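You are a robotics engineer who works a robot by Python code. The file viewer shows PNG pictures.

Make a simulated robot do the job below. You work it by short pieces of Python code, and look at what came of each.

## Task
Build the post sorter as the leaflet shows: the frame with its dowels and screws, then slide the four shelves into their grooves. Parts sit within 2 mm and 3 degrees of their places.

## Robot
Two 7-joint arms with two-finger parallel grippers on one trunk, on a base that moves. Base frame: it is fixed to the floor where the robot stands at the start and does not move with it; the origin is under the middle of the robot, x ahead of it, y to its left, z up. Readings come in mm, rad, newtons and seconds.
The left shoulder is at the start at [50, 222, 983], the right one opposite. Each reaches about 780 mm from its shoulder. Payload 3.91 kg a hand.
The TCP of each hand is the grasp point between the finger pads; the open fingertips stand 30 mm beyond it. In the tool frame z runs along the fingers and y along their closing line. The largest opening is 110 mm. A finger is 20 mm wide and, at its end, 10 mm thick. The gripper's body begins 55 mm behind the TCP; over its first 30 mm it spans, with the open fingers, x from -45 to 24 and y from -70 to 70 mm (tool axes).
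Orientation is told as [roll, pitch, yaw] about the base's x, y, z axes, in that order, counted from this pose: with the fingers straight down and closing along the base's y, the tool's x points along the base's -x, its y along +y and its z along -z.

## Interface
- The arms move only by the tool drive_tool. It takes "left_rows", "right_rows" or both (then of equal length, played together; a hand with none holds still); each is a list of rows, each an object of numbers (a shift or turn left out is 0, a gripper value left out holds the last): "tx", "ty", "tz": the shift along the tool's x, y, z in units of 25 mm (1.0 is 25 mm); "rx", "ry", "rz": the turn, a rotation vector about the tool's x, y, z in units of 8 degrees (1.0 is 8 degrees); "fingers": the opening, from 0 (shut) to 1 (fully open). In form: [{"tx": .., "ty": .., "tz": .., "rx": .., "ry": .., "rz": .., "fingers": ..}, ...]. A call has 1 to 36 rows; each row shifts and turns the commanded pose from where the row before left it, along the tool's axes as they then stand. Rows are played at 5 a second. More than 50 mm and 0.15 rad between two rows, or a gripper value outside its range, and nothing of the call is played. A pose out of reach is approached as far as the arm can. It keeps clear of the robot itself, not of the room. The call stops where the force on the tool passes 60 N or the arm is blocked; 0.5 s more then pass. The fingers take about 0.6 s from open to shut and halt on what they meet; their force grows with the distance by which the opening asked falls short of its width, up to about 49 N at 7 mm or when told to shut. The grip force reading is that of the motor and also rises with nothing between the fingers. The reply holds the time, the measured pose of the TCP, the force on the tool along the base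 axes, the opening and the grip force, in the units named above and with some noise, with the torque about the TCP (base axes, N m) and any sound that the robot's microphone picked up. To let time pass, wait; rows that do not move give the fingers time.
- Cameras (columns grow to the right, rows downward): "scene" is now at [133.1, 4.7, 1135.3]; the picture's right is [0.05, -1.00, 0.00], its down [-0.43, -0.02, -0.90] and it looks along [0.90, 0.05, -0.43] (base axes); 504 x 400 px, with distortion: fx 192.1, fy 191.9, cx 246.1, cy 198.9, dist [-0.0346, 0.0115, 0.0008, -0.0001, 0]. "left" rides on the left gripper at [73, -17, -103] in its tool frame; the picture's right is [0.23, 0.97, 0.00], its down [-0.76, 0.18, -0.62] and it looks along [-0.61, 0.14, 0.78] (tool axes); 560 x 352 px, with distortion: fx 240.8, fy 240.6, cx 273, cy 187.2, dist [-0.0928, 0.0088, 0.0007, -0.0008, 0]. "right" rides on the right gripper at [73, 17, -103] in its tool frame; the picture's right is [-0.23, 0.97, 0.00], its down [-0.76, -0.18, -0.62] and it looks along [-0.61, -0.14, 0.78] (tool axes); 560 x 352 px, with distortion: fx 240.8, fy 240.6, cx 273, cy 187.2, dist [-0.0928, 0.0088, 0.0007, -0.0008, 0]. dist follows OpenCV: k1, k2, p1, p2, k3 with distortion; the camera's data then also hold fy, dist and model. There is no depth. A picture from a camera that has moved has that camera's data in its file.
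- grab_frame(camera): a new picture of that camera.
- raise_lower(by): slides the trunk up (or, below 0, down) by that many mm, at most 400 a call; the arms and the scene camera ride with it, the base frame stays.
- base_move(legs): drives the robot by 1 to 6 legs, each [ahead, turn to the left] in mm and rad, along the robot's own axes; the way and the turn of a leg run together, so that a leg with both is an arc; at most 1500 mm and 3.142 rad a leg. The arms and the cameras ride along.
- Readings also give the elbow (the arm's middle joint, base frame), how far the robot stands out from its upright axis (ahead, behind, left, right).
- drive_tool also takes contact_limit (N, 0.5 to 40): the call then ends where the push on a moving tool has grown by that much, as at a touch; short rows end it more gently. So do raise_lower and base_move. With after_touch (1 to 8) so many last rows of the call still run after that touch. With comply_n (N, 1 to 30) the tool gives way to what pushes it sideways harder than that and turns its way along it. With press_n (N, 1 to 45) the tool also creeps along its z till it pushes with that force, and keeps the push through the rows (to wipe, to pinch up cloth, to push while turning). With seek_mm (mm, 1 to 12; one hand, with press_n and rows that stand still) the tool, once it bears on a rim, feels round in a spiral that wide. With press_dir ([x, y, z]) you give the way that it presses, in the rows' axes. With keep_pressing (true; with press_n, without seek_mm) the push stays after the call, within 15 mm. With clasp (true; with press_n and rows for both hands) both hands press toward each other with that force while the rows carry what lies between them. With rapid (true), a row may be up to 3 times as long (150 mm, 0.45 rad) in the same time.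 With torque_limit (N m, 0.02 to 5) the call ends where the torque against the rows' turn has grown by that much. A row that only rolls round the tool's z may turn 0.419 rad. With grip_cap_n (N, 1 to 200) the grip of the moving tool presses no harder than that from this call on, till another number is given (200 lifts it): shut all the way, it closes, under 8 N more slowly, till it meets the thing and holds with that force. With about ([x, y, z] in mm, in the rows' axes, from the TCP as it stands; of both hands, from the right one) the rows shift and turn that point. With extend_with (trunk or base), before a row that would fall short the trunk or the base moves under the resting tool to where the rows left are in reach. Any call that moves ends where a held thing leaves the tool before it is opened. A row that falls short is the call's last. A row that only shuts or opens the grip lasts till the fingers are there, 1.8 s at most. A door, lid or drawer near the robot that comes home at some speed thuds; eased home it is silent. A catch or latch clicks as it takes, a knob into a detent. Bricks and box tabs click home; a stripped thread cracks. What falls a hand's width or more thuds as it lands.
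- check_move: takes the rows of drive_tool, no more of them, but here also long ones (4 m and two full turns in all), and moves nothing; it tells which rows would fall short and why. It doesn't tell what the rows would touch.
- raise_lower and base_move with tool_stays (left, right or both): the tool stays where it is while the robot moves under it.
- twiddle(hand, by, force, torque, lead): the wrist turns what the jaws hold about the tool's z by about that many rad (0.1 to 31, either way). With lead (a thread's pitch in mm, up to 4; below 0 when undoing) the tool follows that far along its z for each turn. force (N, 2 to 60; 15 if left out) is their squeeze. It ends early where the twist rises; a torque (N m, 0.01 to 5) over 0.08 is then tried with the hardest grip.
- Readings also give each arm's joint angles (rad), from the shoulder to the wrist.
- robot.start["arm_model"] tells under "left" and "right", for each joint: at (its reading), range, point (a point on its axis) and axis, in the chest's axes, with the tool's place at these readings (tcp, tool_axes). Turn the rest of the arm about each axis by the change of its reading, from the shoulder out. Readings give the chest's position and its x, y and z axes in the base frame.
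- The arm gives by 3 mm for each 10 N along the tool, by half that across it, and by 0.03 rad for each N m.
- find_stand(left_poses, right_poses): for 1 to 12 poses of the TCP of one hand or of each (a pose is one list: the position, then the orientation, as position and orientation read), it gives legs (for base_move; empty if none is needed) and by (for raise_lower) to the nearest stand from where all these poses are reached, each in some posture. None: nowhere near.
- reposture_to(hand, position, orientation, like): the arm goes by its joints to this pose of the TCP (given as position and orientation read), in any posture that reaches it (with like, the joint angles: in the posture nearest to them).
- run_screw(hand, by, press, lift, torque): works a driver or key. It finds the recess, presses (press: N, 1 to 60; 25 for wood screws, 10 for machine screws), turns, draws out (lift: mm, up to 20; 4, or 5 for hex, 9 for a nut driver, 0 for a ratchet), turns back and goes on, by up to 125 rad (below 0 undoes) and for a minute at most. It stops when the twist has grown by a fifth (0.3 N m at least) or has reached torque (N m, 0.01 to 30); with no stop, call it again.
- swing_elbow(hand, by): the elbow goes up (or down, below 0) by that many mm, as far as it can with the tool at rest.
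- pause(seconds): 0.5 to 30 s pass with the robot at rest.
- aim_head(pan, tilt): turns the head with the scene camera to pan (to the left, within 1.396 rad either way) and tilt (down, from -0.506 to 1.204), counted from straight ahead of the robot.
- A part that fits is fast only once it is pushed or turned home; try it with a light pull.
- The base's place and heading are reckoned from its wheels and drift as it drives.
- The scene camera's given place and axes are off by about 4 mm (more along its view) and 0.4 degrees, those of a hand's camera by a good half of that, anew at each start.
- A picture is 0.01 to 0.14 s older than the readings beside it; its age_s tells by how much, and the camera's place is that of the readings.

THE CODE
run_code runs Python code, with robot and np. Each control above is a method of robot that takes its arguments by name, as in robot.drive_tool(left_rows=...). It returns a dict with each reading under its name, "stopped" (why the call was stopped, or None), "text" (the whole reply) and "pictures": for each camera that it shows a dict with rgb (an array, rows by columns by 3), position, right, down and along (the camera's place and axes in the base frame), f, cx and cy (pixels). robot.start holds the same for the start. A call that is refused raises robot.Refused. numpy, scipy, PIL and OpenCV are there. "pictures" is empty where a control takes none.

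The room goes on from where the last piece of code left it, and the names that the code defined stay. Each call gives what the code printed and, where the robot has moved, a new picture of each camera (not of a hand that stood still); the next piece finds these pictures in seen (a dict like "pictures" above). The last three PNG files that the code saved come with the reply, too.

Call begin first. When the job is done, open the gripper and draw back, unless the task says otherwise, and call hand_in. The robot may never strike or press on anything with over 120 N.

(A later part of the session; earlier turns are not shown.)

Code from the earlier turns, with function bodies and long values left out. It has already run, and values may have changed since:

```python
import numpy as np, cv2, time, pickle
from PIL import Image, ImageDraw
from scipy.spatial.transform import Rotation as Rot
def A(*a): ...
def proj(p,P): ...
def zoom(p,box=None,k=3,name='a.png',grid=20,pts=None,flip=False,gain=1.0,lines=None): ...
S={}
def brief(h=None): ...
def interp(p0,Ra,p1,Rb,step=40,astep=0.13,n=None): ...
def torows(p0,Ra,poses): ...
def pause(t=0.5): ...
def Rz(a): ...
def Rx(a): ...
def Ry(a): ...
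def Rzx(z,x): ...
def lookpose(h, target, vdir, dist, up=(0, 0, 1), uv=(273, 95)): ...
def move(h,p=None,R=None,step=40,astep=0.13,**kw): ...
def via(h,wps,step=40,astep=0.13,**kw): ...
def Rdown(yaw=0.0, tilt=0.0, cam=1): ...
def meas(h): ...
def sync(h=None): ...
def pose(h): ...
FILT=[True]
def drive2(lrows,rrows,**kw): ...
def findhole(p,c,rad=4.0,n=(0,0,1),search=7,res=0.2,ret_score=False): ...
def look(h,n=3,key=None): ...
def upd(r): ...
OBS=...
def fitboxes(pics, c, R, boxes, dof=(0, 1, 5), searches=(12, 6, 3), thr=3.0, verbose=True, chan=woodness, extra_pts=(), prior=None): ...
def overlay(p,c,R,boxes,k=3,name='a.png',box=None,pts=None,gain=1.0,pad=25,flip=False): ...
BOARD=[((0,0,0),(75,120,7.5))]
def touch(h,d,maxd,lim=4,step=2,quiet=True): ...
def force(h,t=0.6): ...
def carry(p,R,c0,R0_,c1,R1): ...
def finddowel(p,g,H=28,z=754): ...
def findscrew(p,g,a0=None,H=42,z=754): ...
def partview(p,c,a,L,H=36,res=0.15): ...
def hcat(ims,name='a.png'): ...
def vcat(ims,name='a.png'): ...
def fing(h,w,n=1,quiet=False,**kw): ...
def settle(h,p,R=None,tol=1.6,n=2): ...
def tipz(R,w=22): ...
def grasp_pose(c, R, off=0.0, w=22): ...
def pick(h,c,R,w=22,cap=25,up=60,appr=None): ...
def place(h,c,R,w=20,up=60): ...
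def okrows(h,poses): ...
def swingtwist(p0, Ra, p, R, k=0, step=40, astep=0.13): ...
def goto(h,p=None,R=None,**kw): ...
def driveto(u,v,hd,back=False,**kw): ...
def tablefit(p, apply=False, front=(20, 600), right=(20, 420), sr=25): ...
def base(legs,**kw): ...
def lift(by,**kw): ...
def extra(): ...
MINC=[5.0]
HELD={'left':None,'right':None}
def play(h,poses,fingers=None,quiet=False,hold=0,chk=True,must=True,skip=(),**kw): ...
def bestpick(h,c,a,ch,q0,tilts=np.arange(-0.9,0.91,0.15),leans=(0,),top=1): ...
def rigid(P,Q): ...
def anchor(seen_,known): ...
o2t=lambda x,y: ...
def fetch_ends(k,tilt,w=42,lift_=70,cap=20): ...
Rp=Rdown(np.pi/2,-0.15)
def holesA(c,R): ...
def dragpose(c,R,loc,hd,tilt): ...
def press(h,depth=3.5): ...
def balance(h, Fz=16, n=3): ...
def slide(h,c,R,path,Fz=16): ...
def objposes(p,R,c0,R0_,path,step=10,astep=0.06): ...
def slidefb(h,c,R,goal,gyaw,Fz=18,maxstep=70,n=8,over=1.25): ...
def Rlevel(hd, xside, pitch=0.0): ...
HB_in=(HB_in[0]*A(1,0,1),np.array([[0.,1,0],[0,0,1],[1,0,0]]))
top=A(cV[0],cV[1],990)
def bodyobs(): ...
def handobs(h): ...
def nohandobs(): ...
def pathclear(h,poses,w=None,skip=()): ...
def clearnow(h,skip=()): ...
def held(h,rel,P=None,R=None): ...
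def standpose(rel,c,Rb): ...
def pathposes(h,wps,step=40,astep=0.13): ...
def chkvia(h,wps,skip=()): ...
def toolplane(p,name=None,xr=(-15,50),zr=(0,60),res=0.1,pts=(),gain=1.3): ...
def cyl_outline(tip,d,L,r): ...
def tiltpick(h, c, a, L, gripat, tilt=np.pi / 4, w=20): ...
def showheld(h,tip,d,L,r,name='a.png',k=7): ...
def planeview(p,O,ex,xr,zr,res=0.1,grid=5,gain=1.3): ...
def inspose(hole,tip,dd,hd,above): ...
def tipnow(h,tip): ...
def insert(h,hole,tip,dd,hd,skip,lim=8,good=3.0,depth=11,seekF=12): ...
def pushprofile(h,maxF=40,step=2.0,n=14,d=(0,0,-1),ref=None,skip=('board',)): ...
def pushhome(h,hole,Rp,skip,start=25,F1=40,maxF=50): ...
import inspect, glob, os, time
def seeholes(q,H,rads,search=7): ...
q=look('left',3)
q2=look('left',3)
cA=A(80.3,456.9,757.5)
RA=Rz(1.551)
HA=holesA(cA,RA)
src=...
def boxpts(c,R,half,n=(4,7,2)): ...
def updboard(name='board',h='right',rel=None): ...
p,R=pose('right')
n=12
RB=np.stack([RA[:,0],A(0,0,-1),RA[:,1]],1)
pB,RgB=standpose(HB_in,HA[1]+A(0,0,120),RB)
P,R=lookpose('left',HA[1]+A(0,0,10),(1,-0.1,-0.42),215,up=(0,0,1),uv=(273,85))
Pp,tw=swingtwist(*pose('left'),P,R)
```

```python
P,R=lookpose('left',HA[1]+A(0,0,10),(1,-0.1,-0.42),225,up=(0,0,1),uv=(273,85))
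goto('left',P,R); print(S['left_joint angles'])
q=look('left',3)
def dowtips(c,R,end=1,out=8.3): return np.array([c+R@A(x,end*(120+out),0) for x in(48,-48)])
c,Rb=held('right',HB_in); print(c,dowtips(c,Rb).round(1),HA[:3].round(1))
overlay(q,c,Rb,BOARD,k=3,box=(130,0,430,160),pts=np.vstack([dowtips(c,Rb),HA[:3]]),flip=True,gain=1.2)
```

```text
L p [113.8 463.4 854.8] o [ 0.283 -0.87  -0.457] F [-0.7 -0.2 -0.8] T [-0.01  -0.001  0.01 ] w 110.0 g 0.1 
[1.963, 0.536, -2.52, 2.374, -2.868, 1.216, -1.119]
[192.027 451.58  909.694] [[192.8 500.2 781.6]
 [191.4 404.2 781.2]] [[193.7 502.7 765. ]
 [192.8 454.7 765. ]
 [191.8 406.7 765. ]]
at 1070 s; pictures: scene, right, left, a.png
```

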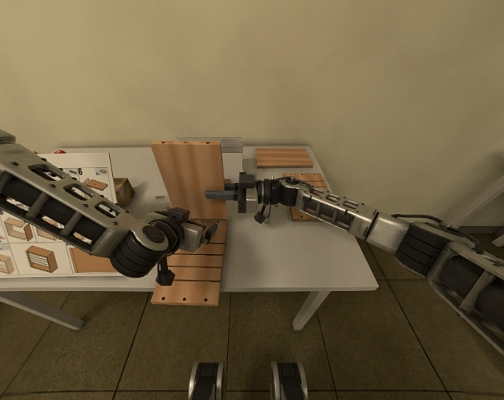

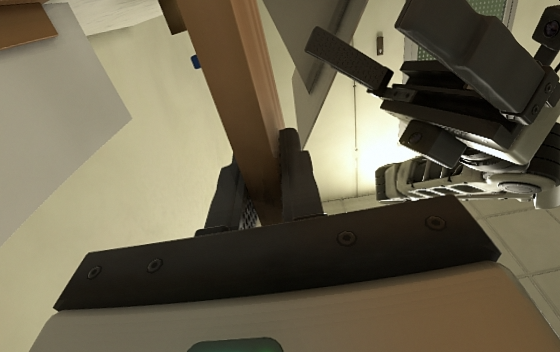

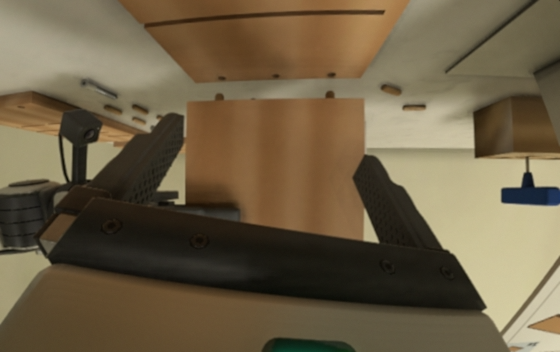

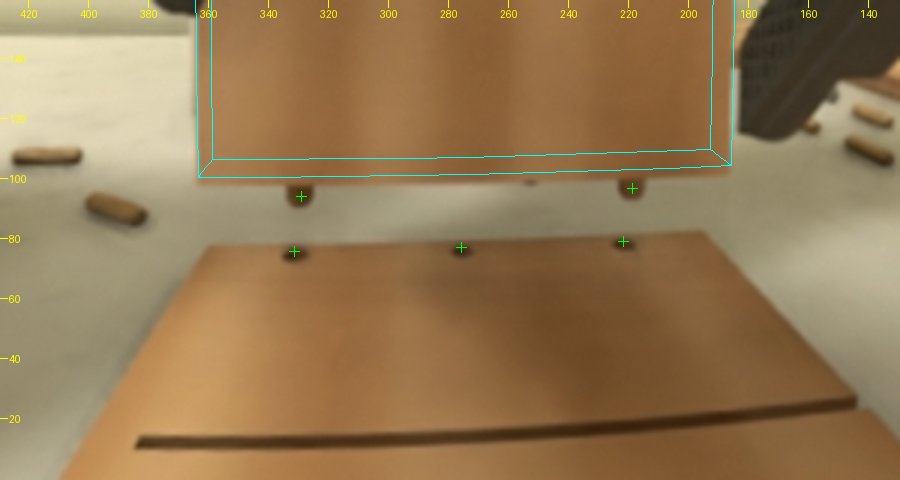

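```python
del OBS['board']
MINC[0]=-20
move('right',pB+A(0,0,12),RgB,step=5,skip=('A',))
q=look('left',3); c,Rb=held('right',HB_in); print(c,dowtips(c,Rb).round(1),HA[:3].round(1))
overlay(q,c,Rb,BOARD,k=5,box=(180,55,380,120),pts=np.vstack([dowtips(c,Rb),HA[:3]]),flip=True,gain=1.3)
Image.fromarray(np.array(planeview(q,A(HA[1][0],HA[1][1],765),-RA[:,0],(-80,80),(-10,25),res=0.15))).save('b.png')
```

```text
R p [193.6 397.5 876.6] o [-2.983 -1.567 -1.744] F [-0.1  0.3 -3.4] T [-0.173  0.023  0.02 ] w 14.8 g 49.1 
[194.432 452.78  896.795] [[195.2 501.4 768.7]
 [193.8 405.4 768.3]] [[193.7 502.7 765. ]
 [192.8 454.7 765. ]
 [191.8 406.7 765. ]]
at 1072 s; pictures: scene, right, a.png, b.png
```

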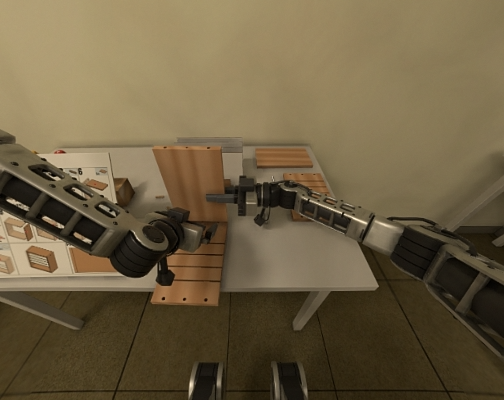

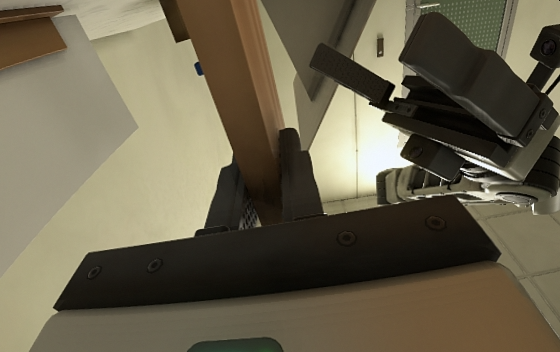

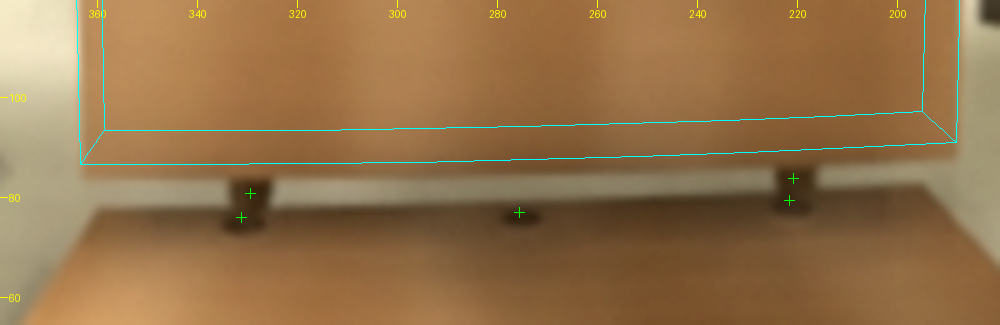

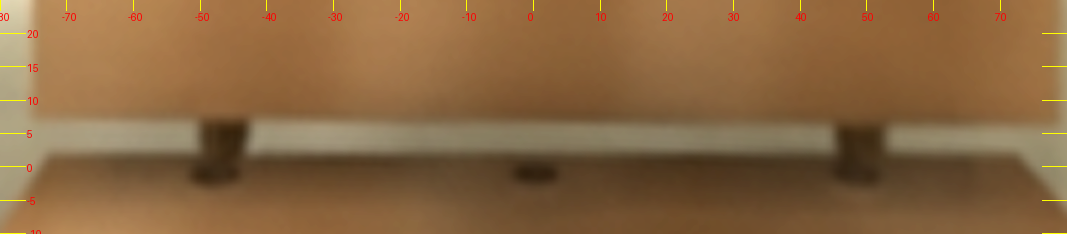

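```python
def meanpose(h,n=3):
    P=[];Q=[]
    for i in range(n): pause(0.5); p,R=meas(h); P.append(p); Q.append(R)
    return np.mean(P,0),Rot.from_matrix(Q).mean().as_matrix()
p,R=pose('right'); move('right',p+A(-1.5,1.4,0),skip=('A',))
P,Rm=meanpose('right'); c,Rb=held('right',HB_in,P,Rm); print(c,dowtips(c,Rb).round(1),HA[:3].round(1))
q=look('left',3)
Image.fromarray(np.array(planeview(q,A(HA[1][0],HA[1][1],765),-RA[:,0],(-80,80),(-10,25),res=0.15))).save('b.png')
```

```text
R p [192.9 396.5 877. ] o [-2.976 -1.568 -1.751] F [ 0.7  0.1 -4.3] T [-0.205  0.039  0.01 ] w 14.8 g 48.8 
[193.648 451.793 897.157] [[194.5 500.3 769.1]
 [193.  404.3 768.7]] [[193.7 502.7 765. ]
 [192.8 454.7 765. ]
 [191.8 406.7 765. ]]
at 1074 s; pictures: scene, b.png
```

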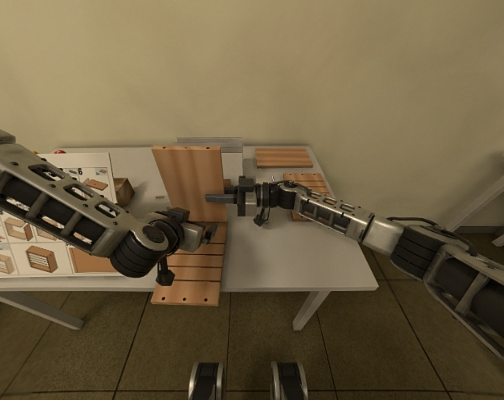

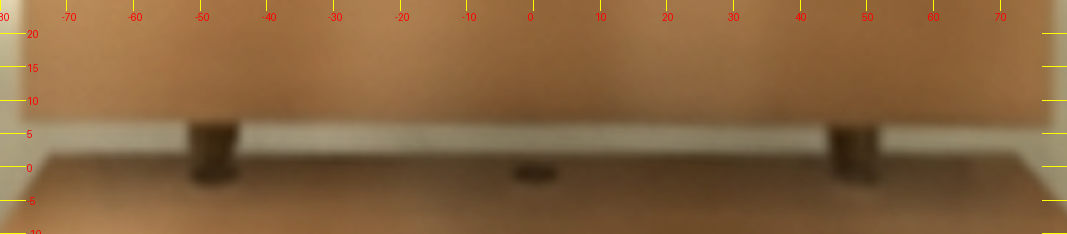

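```python
touch('right',(0,0,-1),9,7,step=1.5)
F,T=force('right'); print(F,T,S['right_position'])
q=look('left',3)
Image.fromarray(np.array(planeview(q,A(HA[1][0],HA[1][1],765),-RA[:,0],(-80,80),(-10,25),res=0.15))).save('b.png')
```

```text
touch [192.2 399.8 870.7] F [ 0.1  0.2 -0.7] T [-0.252  0.005  0.13 ]
[ 0.5 -1.2  0.9] [-0.174 -0.068  0.21 ] [192.1 399.8 870.7]
at 1077 s; pictures: scene, right, b.png
```

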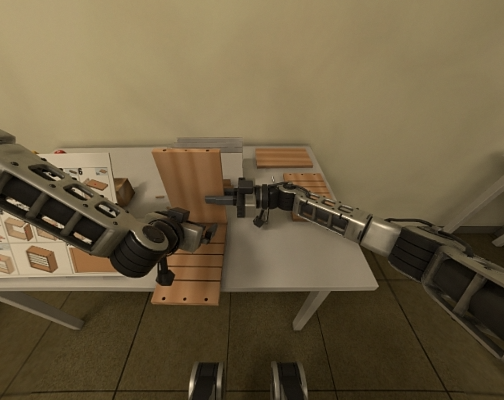

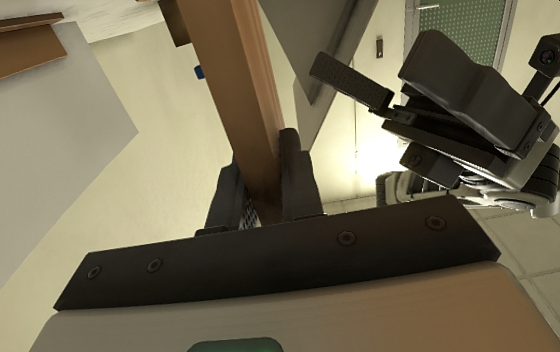

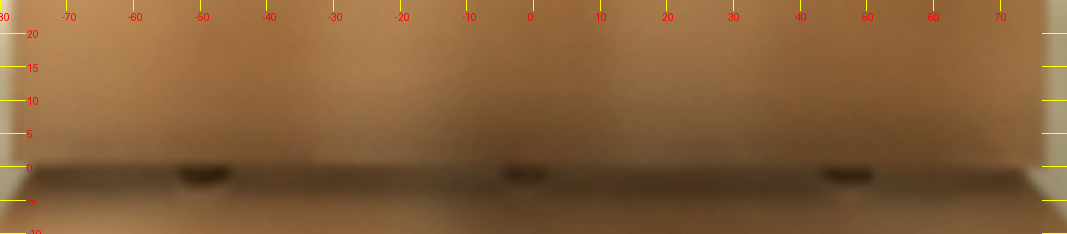

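```python
MINC[0]=5
cA=cA+A(0,1.4,0); HA=holesA(cA,RA)
updboard()
p,R=pose('left')
move('left',p+A(-50,10,90),quiet=True)
top=HA[1]+A(0,0,245.5)
Rp=Rdown(0,0,1)
goto('left',A(70,480,1080),Rp,fingers=0); print(S['left_joint angles'],S['left_elbow'])
move('left',top+A(0,0,30+15),Rp)
print(S['left_joint angles'],S['left_elbow'])
```

```text
Traceback (most recent call last):
  File "code133", line 5, in <module>
    move('left',p+A(-50,10,90),quiet=True)
    ~~~~^^^^^^^^^^^^^^^^^^^^^^^^^^^^^^^^^^
Halt: left hand would fall short: row 2, 3 (row 2: joint 4 at its end (1 is at the shoulder); short by 22.0 mm and 0.0 rad; the last pose is in reach with the trunk moved by -150.0 mm; with extend_with the robot looks for a place from which the rows are in reach)
at 1077 s; pictures: scene
```

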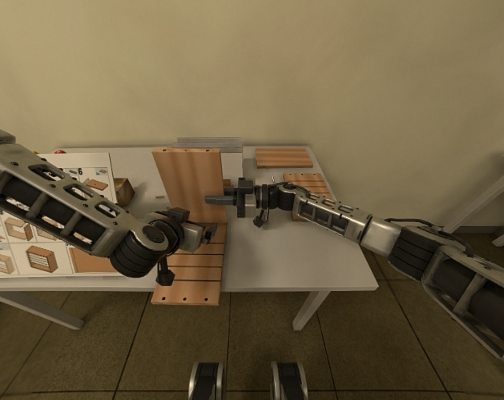

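```python
p,R=pose('left')
R1=Rdown(0,0.15,-1)
chkvia('left',[(A(80,480,950),R1)])
move('left',A(80,480,950),R1,fingers=0); print(S['left_joint angles'],S['left_elbow'])
chkvia('left',[(A(80,480,1075),Rdown(0,0,-1))])
```

```text
7 (('board', 35.5, 0), ('board', 146.3, 6)) every row is in reach
L p [ 79.9 479.1 952.4] o [ 0.004 -0.148  0.002] F [-0.4  0.3  0.4] T [-0.012  0.019 -0.03 ] w 0.0 g 37.7 
[2.173, 0.761, -2.073, 2.135, -1.382, 1.258, -1.881] [ -64.  733. 1210.]
4 (('board', 72.0, 0), ('board', 165.4, 0)) every row is in reach
at 1079 s; pictures: scene, right, left
```

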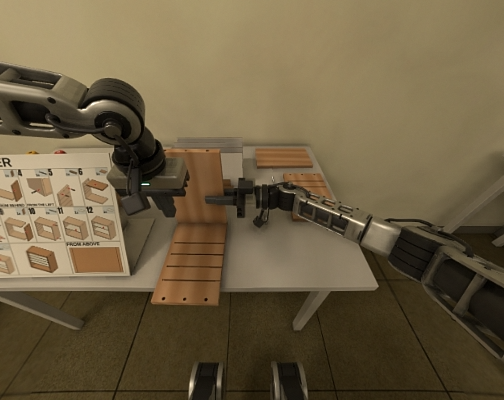

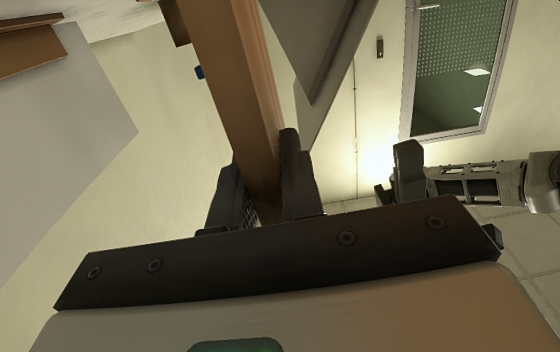

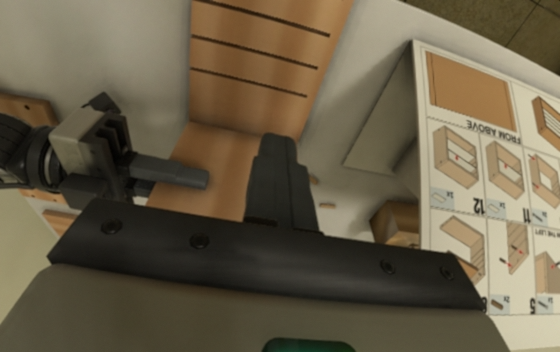

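```python
Rp=Rdown(0,0,-1)
via('left',[(A(80,480,1075),Rp),(top+A(0,0,60),Rp),(top+A(0,0,38),Rp)],skip=('board',))
q=look('left',2); zoom(q,(170,60,400,230),k=4,pts=proj(q,np.array([top,top+RA@A(48,0,0),top-RA@A(48,0,0)])),flip=True)
touch('left',(0,0,-1),14,4)
print(force('right'),S['right_position'])
```

```text
L p [ 111.8  224.9 1026.6] o [0.001 0.004 0.001] F [-0.6 -0.5 -0.2] T [-0.022  0.018 -0.02 ] w 0.0 g 37.1 
NO TOUCH None [ 112.8  224.6 1013.1] F [-0.2  0.1  0.2] T [0.007 0.031 0.   ]
(array([ 0.6,  0.5, -2. ]), array([-0.348, -0.035, -0.06 ])) [192.6 400.2 870.6]
at 1085 s; pictures: scene, right, left, a.png
```

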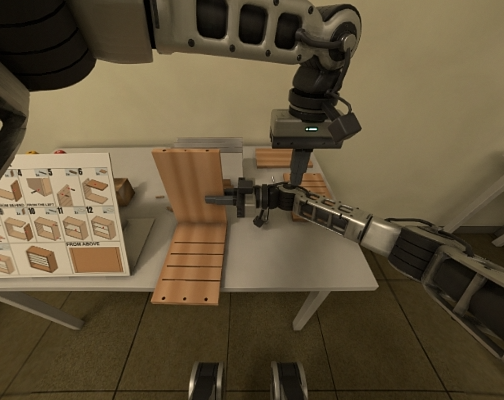

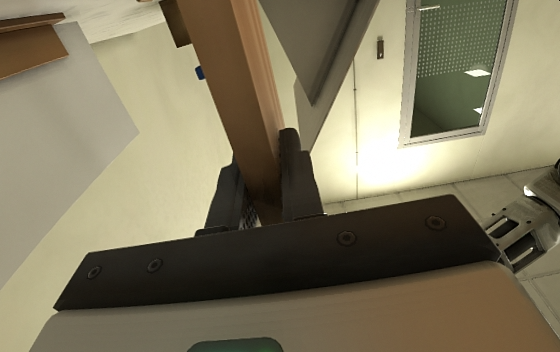

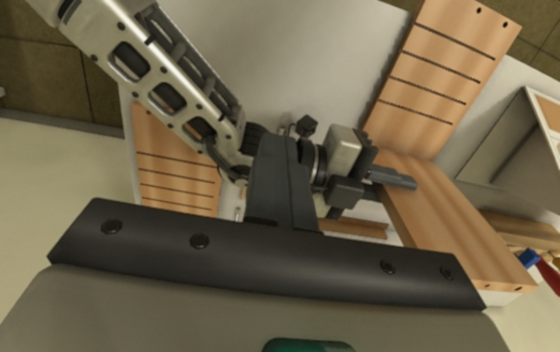

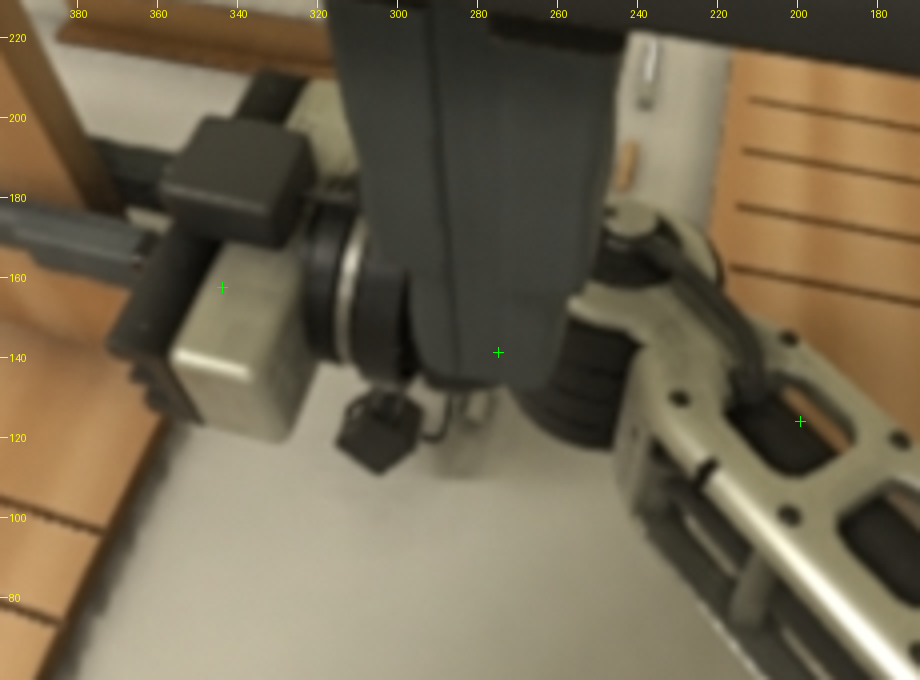

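```python
top=HA[1]+A(0,0,245.5); print(top)
Rp=Rdown(0,0,-1)
via('left',[(A(112,225,1075),Rp),(top+A(0,0,65),Rp),(top+A(0,0,38),Rp)],skip=('board',))
q=look('left',2); zoom(q,(170,60,400,230),k=4,pts=proj(q,np.array([top,top+RA@A(48,0,0),top-RA@A(48,0,0)])),flip=True)
print(force('right'),S['right_position'])
```

```text
[ 192.778  456.073 1010.5  ]
L p [ 193.7  455.  1048.4] o [-0.001  0.004  0.001] F [ 0.2  0.  -0.7] T [-0.017 -0.032 -0.02 ] w 0.0 g 38.2 
(array([ 0.6,  0.6, -2.9]), array([-0.414,  0.018,  0.03 ])) [192.6 400.3 870.6]
at 1089 s; pictures: scene, right, left, a.png
```

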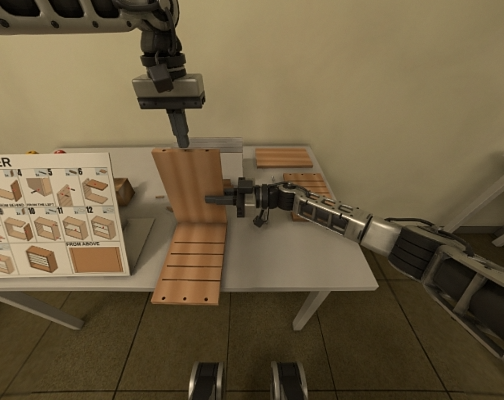

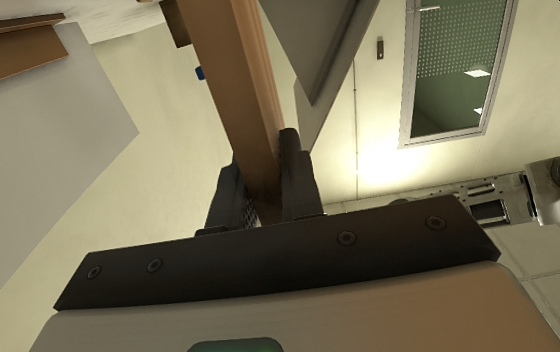

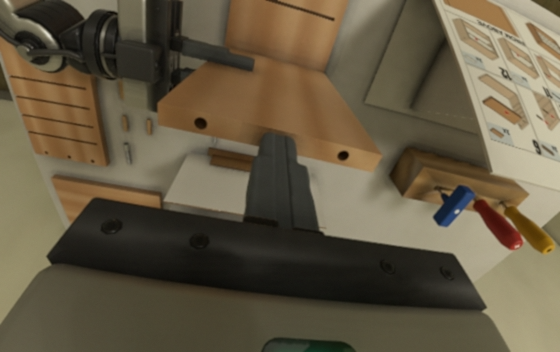

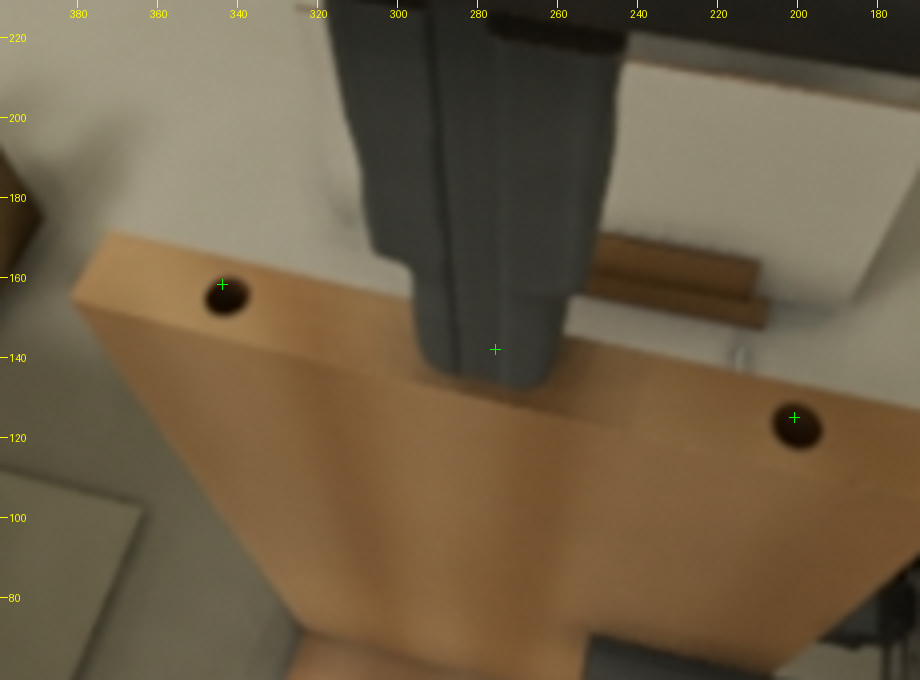

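```python
touch('left',(0,0,-1),14,4)
src='''
def move2(pl=None,Rl=None,pr=None,Rr=None,step=40,astep=0.13,hold=0,**kw):
    a,Ra=pose('left'); b,Rb=pose('right'); pl=a if pl is None else A(pl); pr=b if pr is None else A(pr); Rl=Ra if Rl is None else Rl; Rr=Rb if Rr is None else Rr
    n=max(len(interp(a,Ra,pl,Rl,step,astep)),len(interp(b,Rb,pr,Rr,step,astep)))
    return drive2(torows(a,Ra,interp(a,Ra,pl,Rl,n=n))+[{}]*hold,torows(b,Rb,interp(b,Rb,pr,Rr,n=n))+[{}]*hold,**kw)
def copress(maxF=42,n=12,step=2.5,pusher='left'):
    o='right' if pusher=='left' else 'left'; FILT[0]=False
    for i in range(n):
        Fo=S[o+'_ft_force']; Fp=S[pusher+'_ft_force']
        if Fp[2]>maxF-4: break
        d={pusher:pose(pusher)[0]+A(0,0,-step),o:pose(o)[0]+A(0,0,np.clip((Fo[2]-2)*0.15,-1.5,0.5))}
        r=move2(pl=d['left'],pr=d['right'],hold=2); pause(0.5)
        print(' P',S[pusher+'_position'],S[pusher+'_ft_force'],'| hold',S[o+'_position'],S[o+'_ft_force'],S[o+'_torque']); extra()
        if r['stopped']: print(r['stopped']); break
    FILT[0]=True
'''
open('lib24.py','a').write(src); exec(src)
copress(40)
```

```text
touch [ 194.9  455.2 1036.9] F [-1.  -0.   0.2] T [-0.032  0.017  0.01 ]
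 P [ 194.7  455.  1036.8] [-0.1 -0.2  4.1] | hold [193.5 399.3 871.3] [-0.  -0.8  1. ] [-0.278  0.062 -0.02 ]
 P [ 192.8  454.8 1038.1] [-0.4 -0.3  7.3] | hold [193.3 399.1 870.8] [0.5 0.1 1.9] [-0.257 -0.046 -0.03 ]
 P [ 192.8  454.8 1037.7] [-0.3  0.7 11.2] | hold [192.8 399.6 869.1] [ 0.4 -0.4 -0.2] [-0.216 -0.052 -0.03 ]
 P [ 192.7  454.5 1037.3] [-0.4  0.8 16.1] | hold [192.9 399.3 868. ] [ 2.6  1.3 -2.8] [-0.151 -0.096  0.03 ]
 P [ 192.3  454.1 1035.4] [-0.5  3.5 20.4] | hold [192.3 399.  867.5] [ 2.2 -1.5 -2.1] [-0.177 -0.038 -0.01 ]
 P [ 192.3  454.1 1034.9] [-0.3  2.9 22.8] | hold [191.5 400.8 867.5] [ 2.2 -1.6 -2.5] [-0.183 -0.079  0.03 ]
 P [ 192.3  454.4 1035.1] [-1.1  3.4 25.5] | hold [191.9 398.8 866.4] [ 2.2  1.2 -4.2] [-0.106 -0.041  0.05 ]
 P [ 192.7  454.7 1034.9] [-2.3  4.  31.8] | hold [191.9 398.9 866.4] [ 6.5 -0.7 -2.4] [-0.172  0.013  0.08 ]
 P [ 192.3  454.9 1034.9] [-1.7  5.4 35.4] | hold [191.8 399.  866.4] [ 5.3 -0.3 -1.2] [-0.248 -0.035  0.15 ]
 P [ 191.7  455.3 1034.7] [-1.1  5.7 37.8] | hold [191.7 399.2 866.3] [ 3.4 -1.5  1.2] [-0.313  0.018  0.01 ]
at 1103 s; pictures: scene, right, left
```

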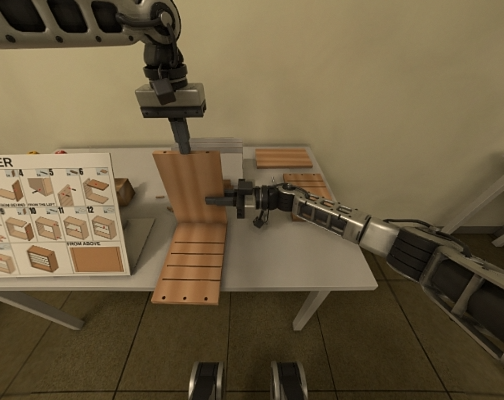

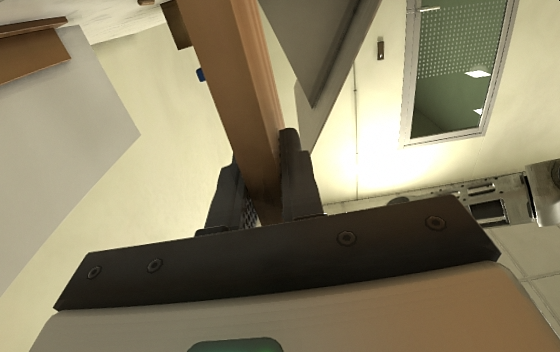

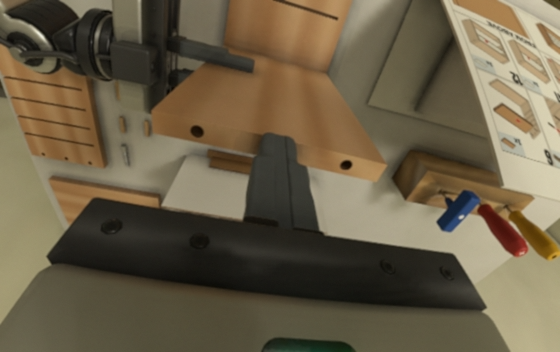

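```python
p,R=pose('left'); FILT[0]=False
move('left',A(p[0],p[1],1050),step=6,skip=('board',),quiet=True); FILT[0]=True
print(force('right')); updboard()
via('left',[(A(90,480,1075),Rp),(A(85,480,950),Rdown(0,0.15,-1))],skip=('board',),fingers=70,quiet=True)
P,R=lookpose('left',HA[1]+A(0,0,10),(1,-0.1,-0.6),225,up=(0,0,1),uv=(273,85))
move('left',P,R); q=look('left',3)
c,Rb=held('right',HB_in)
zoom(q,(150,30,400,130),k=4,flip=True,gain=1.3)
```

```text
(array([-1.1, -0.7,  6.3]), array([-0.623,  0.198, -0.1  ]))
L p [123.  461.7 869.6] o [ 0.22  -0.735 -0.411] F [0.1 0.  0.1] T [0.03  0.003 0.01 ] w 70.3 g 0.1
at 1111 s; pictures: scene, right, left, a.png
```

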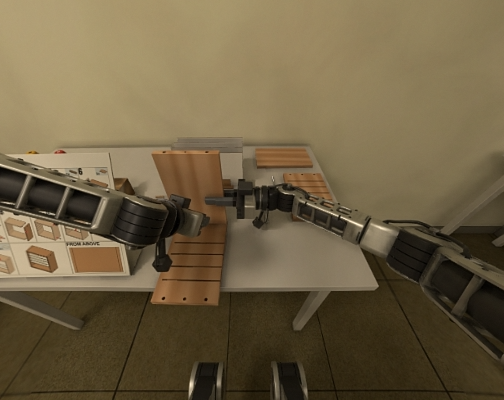

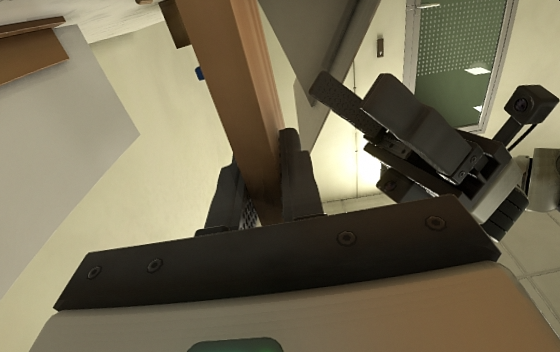

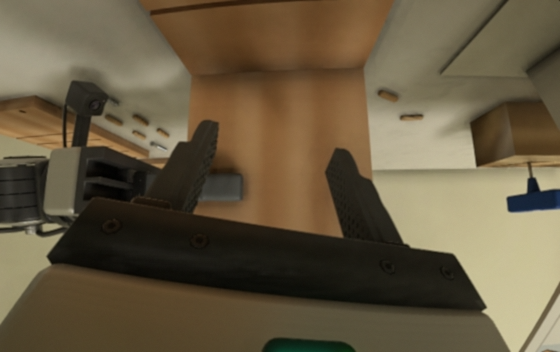

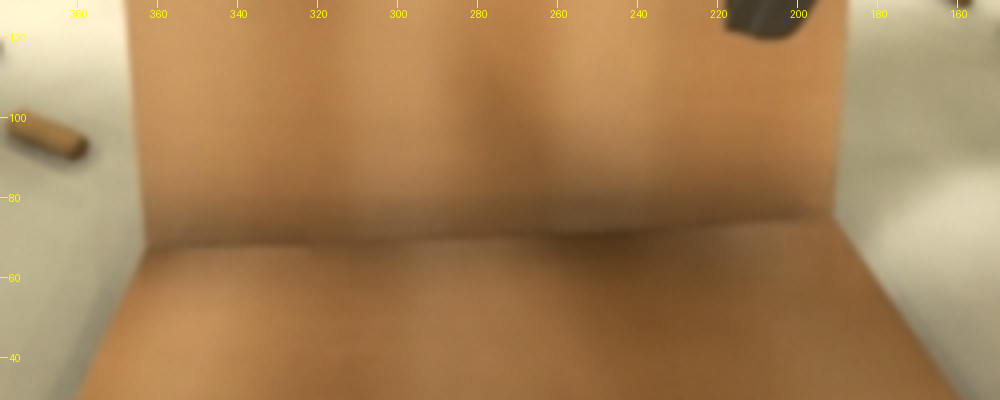

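```python
q0=q; s0=look('scene',3)
sync('right'); p,R=pose('right'); print(p,pose('right')[1].round(3))
MINC[0]=-20
move('right',p+A(0,0,12),step=2,skip=('A','board'),hold=2); print(force('right'))
q=look('left',3); s1=look('scene',3)
vcat([zoom(q0,(150,0,400,110),k=4,flip=True,gain=1.3,name=None),zoom(q,(150,0,400,110),k=4,flip=True,gain=1.3,name=None)])
hcat([zoom(s0,(140,200,240,315),k=5,name=None),zoom(s1,(140,200,240,315),k=5,name=None)],'b.png')
```

```text
[193.5 400.2 866.1] [[ 0.001 -1.     0.013]
 [ 0.009  0.013  1.   ]
 [-1.    -0.001  0.009]]
R p [191.6 401.  875.5] o [-1.141 -1.555  2.699] F [ 0.2  0.2 -7.6] T [-0.382 -0.391  0.   ] w 14.8 g 48.8 
(array([-0.4,  0.7, -7.9]), array([-0.405, -0.363,  0.04 ]))
at 1115 s; pictures: scene, right, a.png, b.png
```

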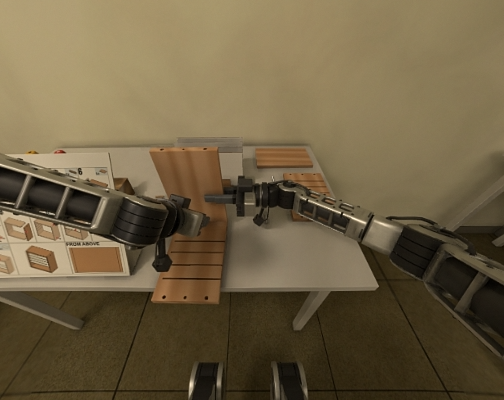

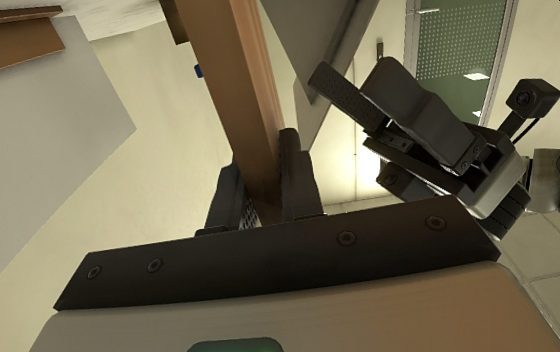

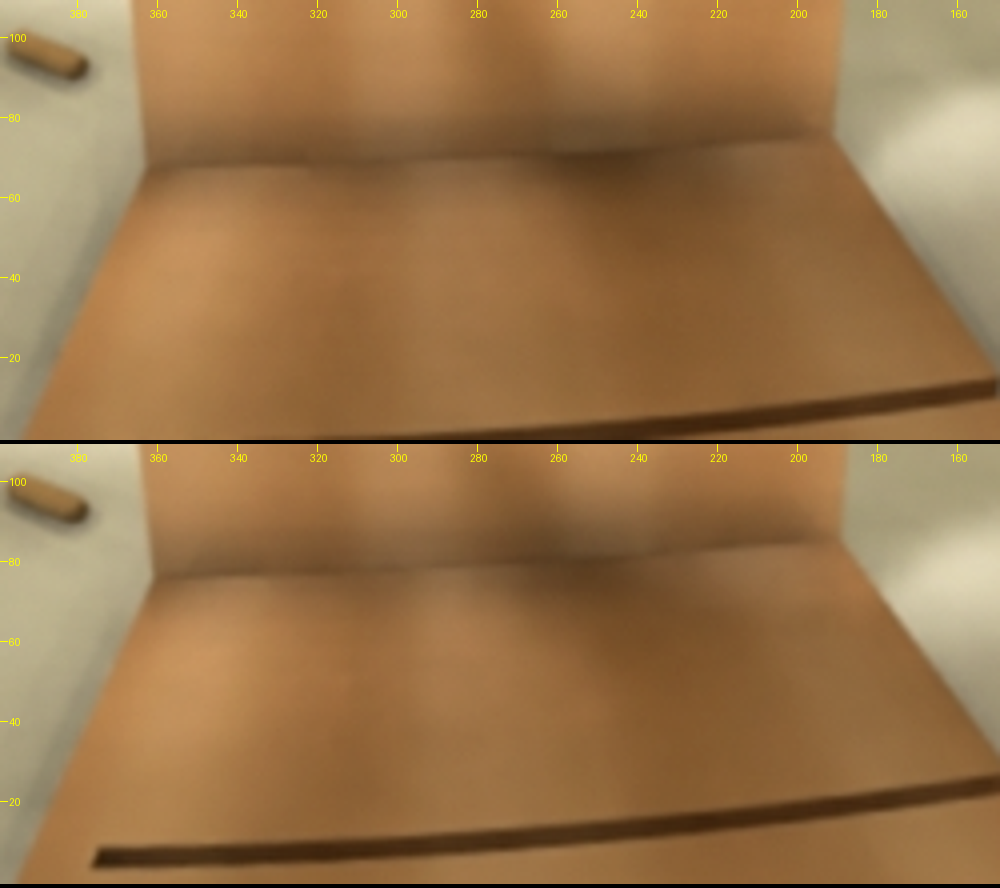

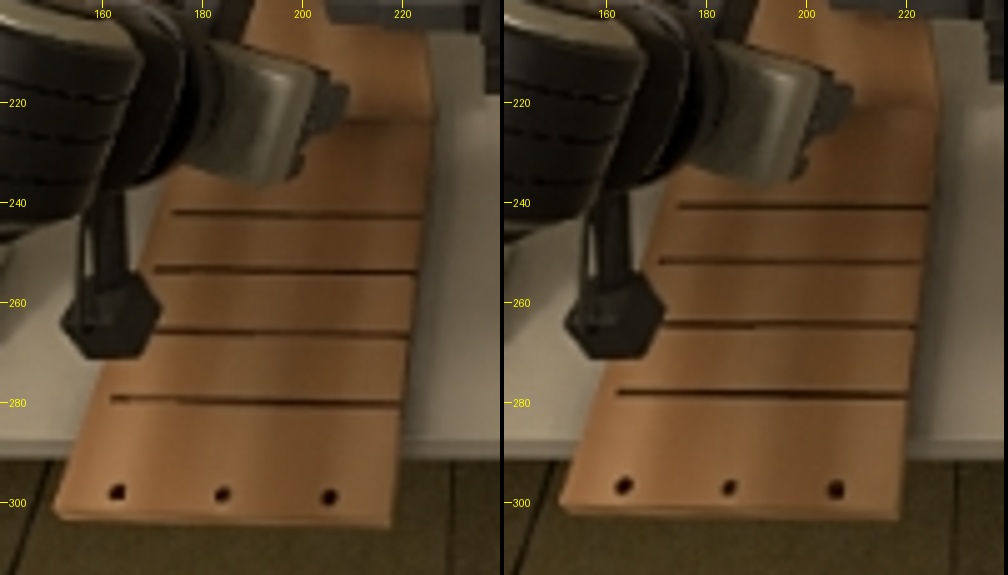

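```python
src='''
PARTS={'bot':((0,0,0),(75,120,7.5)),'A':((0,127.5,112.5),(75,7.5,120)),'top':((0,0,225),(75,120,7.5)),'B':((0,-127.5,112.5),(75,7.5,120))}
ASM=['bot','A']
def asmboxes(): return [PARTS[k] for k in ASM]
def asmpts(c,R): return np.vstack([boxpts(A(c)+A(R)@A(PARTS[k][0]),A(R),PARTS[k][1],[2 if x<10 else 4 if x<100 else 7 for x in PARTS[k][1]]) for k in ASM])
def asmobs(c=None,R=None):
    for k in list(OBS):
        if k.startswith('f_'): del OBS[k]
    if c is not None:
        for k in ASM: OBS['f_'+k]=(A(c)+R@A(PARTS[k][0]),R,A(PARTS[k][1]))
FR=('f_bot','f_A','f_top','f_B')
'''
open('lib24.py','a').write(src); exec(src)
MINC[0]=5
for k in('A','board'): OBS.pop(k,None)
asmobs(*held('right',HB_in))
via('left',[(A(90,490,960),Rdown(0,0.15,-1)),(A(90,520,1090),Rdown(0,0,-1)),(A(130,640,1110),Rdown(0,0,-1))],fingers=30)
print(S['left_joint angles'],S['left_elbow'])
asmobs(); HELD['right']=asmpts(*HB_in)
p,R=pose('right'); Rf=Rzx((0,1,0),(0,0,-1))
MINC[0]=-5; move('right',p+A(0,0,40),step=8,quiet=True); MINC[0]=5
chkvia('right',[(A(150,300,960),Rf),(A(130,175,1050),Rf)])
```

```text
L p [ 126.3  638.9 1108.8] o [-0.003 -0.004 -0.001] F [ 0.  -0.4 -0.5] T [ 0.009  0.011 -0.02 ] w 30.1 g 0.1 
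[2.332, 0.951, -1.937, 1.548, -1.147, 1.845, -2.571] [-115.  773. 1214.]
7 (('table', 81.3, 0), ('table', 142.9, 0)) every row is in reach
at 1120 s; pictures: scene, right, left
```

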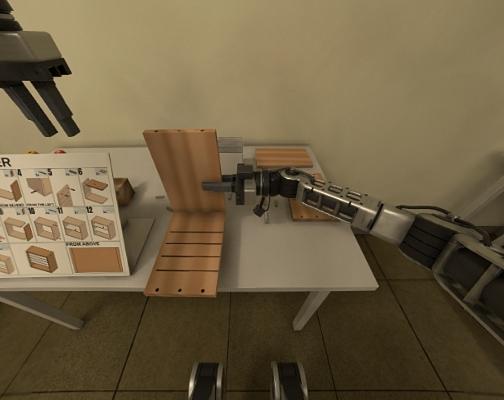

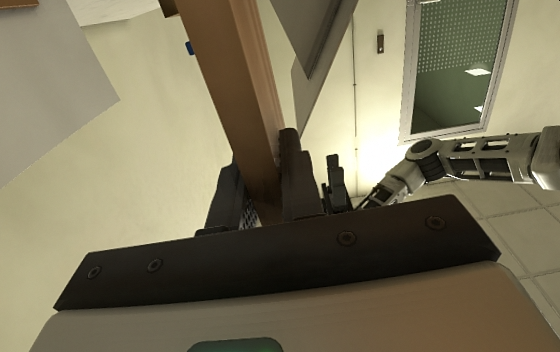

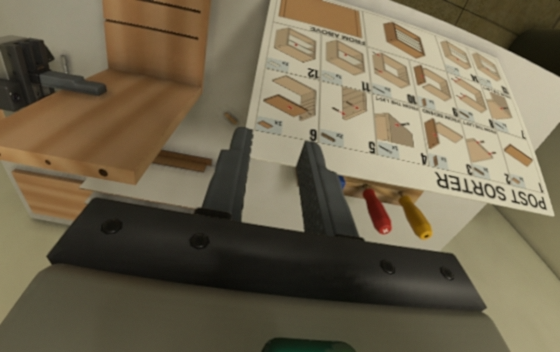

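```python
via('right',[(A(150,300,960),Rf),(A(130,175,1050),Rf)],step=15)
print(S['right_joint angles'])
p,R=pose('right'); P=[(p,R@Rz(-np.pi*(i+1)/36)) for i in range(36)]
print(pathclear('right',P),okrows('right',P))
play('right',P[:18]); print(force('right'))
```

```text
R p [ 127.3  174.3 1050.6] o [ 0.069 -1.558  1.499] F [-0.2  0.5 -7.6] T [-0.41  -0.414  0.01 ] w 14.8 g 48.9 
[1.138, 1.127, -1.141, 1.785, -0.234, 0.955, 1.665]
(('held:shelves', 46.2, 23), ('table', 195.5, 35)) (True, 'every row is in reach')
R p [ 130.1  174.8 1050.9] o [-1.557 -0.011  3.137] F [-1.1 -0.2 -7.6] T [-0.397  0.342 -0.01 ] w 14.8 g 48.5 
(array([-0. ,  0.1, -6.8]), array([-0.411,  0.29 ,  0.01 ]))
at 1130 s; pictures: scene, right
```

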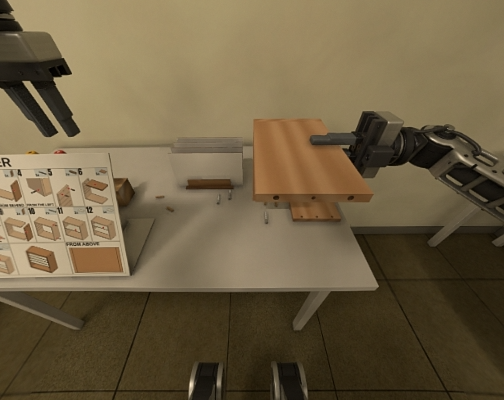

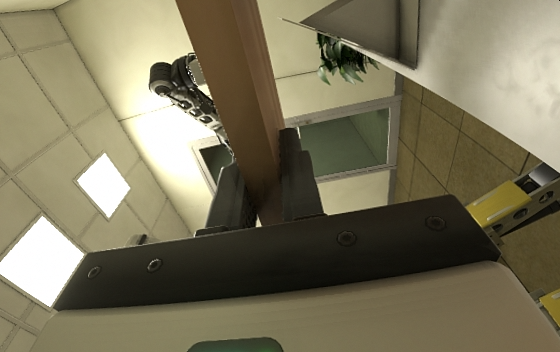

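```python
play('right',P[18:]); print(force('right'),S['right_joint angles'])
Ru=Rzx((0,1,0),(0,0,1))
move('right',A(130,175,905),Ru,step=12)
MINC[0]=-20
touch('right',(0,0,-1),25,5,step=2); MINC[0]=5
print(force('right'))
```

```text
R p [ 128.3  176.4 1049.9] o [-0.033  1.561 -1.611] F [ 0.5  0.1 -8.1] T [-0.393  0.402  0.04 ] w 14.8 g 48.3 
(array([ 0.1,  0.1, -7.7]), array([-0.424,  0.409, -0.02 ])) [0.679, 0.869, -0.452, 1.778, -0.714, 1.119, -1.101]
R p [128.4 176.7 906.5] o [-0.263  1.562 -1.838] F [-0.4 -0.4 -7.2] T [-0.426  0.429  0.   ] w 14.8 g 48.6 
touch [128.8 175.2 888.8] F [ 0.   0.5 -2.5] T [-0.344  0.417  0.   ]
(array([ 0.1,  1.5, -2.1]), array([-0.413,  0.4  , -0.03 ]))
at 1141 s; pictures: scene, right
```

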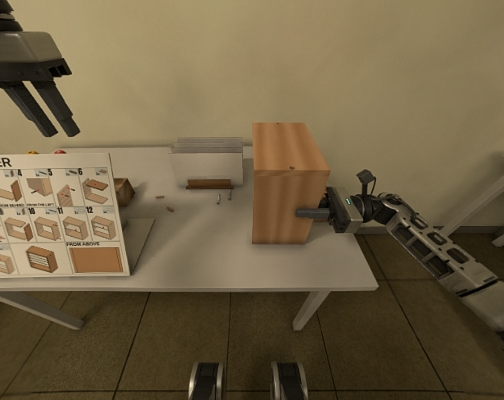

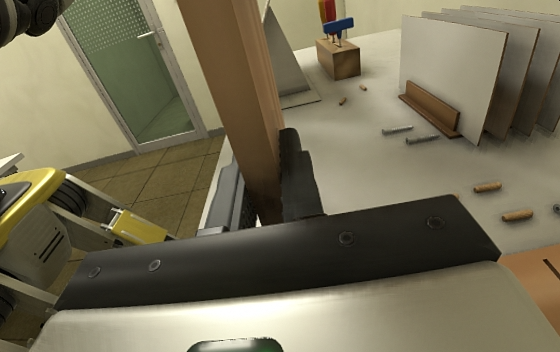

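```python
MINC[0]=-20; move('right',A(130,175,912),Ru,step=6,quiet=True); MINC[0]=5
print(S['text'].split('trunk travel')[1][:40])
lift(140,tool_stays='right'); brief('right')
base([[100,0]],tool_stays='right'); brief(); print(S['right_joint angles'],S['left_joint angles'],S['left_elbow'])
```

```text
left (down, up): [-331.0, 152.0]
robot 
chest [-305.6  317.1 1227.2]
R p [131.5 174.8 912.3] o [ 0.013  1.564 -1.555] F [-0.4 -0.2 -7.5] T [-0.409  0.461 -0.01 ] w 14.8 g 49.3 
base [-205.523  321.174   -0.001] chest [-208.4  318.  1227.8]
L p [ 223.7  636.4 1249.3] o [-0.003 -0.004 -0.003] F [-0.1 -0.   0.8] T [ 0.002 -0.02   0.   ] w 30.1 g 0.0 
R p [128.  172.8 908.7] o [-0.99   1.567 -2.562] F [ 0.  -1.2 -7.7] T [-0.392  0.392  0.02 ] w 14.8 g 48.8 
[0.038, 0.75, -0.476, 1.574, -0.764, 1.227, -1.866] [2.334, 0.951, -1.941, 1.548, -1.145, 1.843, -2.571] [ -19.  772. 1354.]
at 1148 s; pictures: scene, right, left
```

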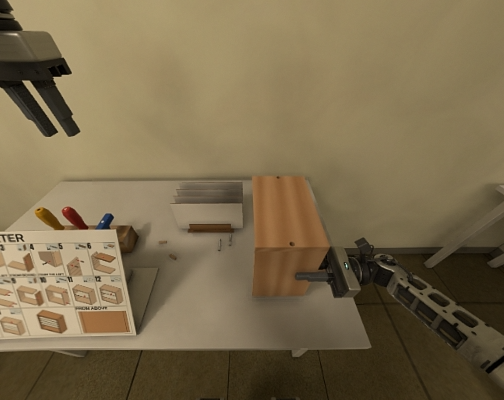

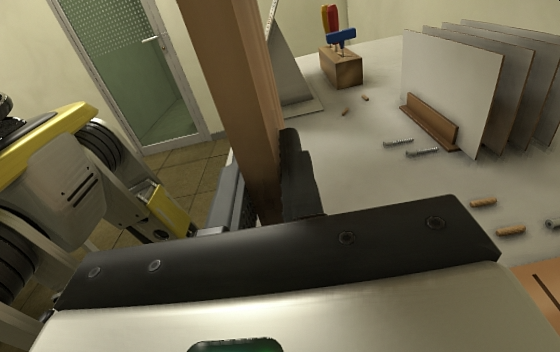

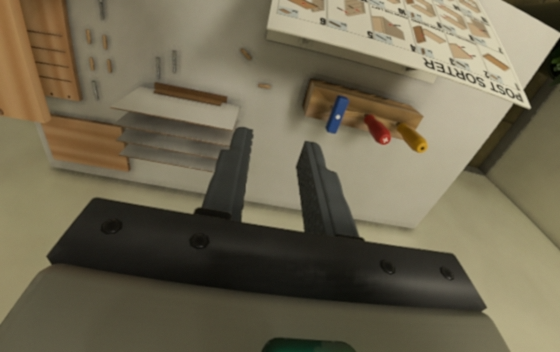

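```python
Ru2=Ry(-0.012)@Rx(0.010)@Ru
move('right',A(130,175,897),Ru2,step=6,quiet=True,skip=('table',))
touch('right',(0,0,-1),14,6,step=1.5); print(force('right'))
cF,RF=held('right',HB_in,*meanpose('right')); print(cF,RF.round(3)); asmobs(cF,RF)
Rl=Rdown(-0.6,0,1)
goto('left',A(170,420,1150),Rl); print(S['left_joint angles'])
q1=look('left',3)
goto('left',A(125,275,1110),Rdown(-1.2,0,1)); print(S['left_joint angles'],S['left_elbow'])
q2=look('left',3)
vcat([overlay(q1,cF,RF,asmboxes(),k=2,name=None,box=(0,0,560,260)),overlay(q2,cF,RF,asmboxes(),k=2,name=None,box=(0,0,560,260))])
```

```text
touch [129.9 175.9 887.8] F [ 0.9  0.4 -2.7] T [-0.366  0.435  0.04 ]
(array([ 0.3,  0.7, -2.3]), array([-0.352,  0.396,  0.   ]))
[130.001 231.29  868.37 ] [[-0.002 -0.011  1.   ]
 [ 1.    -0.007  0.002]
 [ 0.007  1.     0.011]]
L p [ 169.9  421.3 1148.2] o [ 0.    -0.007  2.544] F [0.2 0.7 0. ] T [-0.002  0.02   0.01 ] w 30.1 g 0.0 
[2.443, 0.447, -2.222, 1.929, -0.866, 1.208, 0.48]
L p [ 123.7  274.1 1110.1] o [0.001 0.003 1.941] F [-0.1 -0.1  0.6] T [-0.02  -0.002  0.01 ] w 30.1 g 0.1 
[2.257, 0.052, -1.986, 1.81, -0.922, 1.131, 0.258] [  76.  537. 1412.]
at 1162 s; pictures: scene, right, left, a.png
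```

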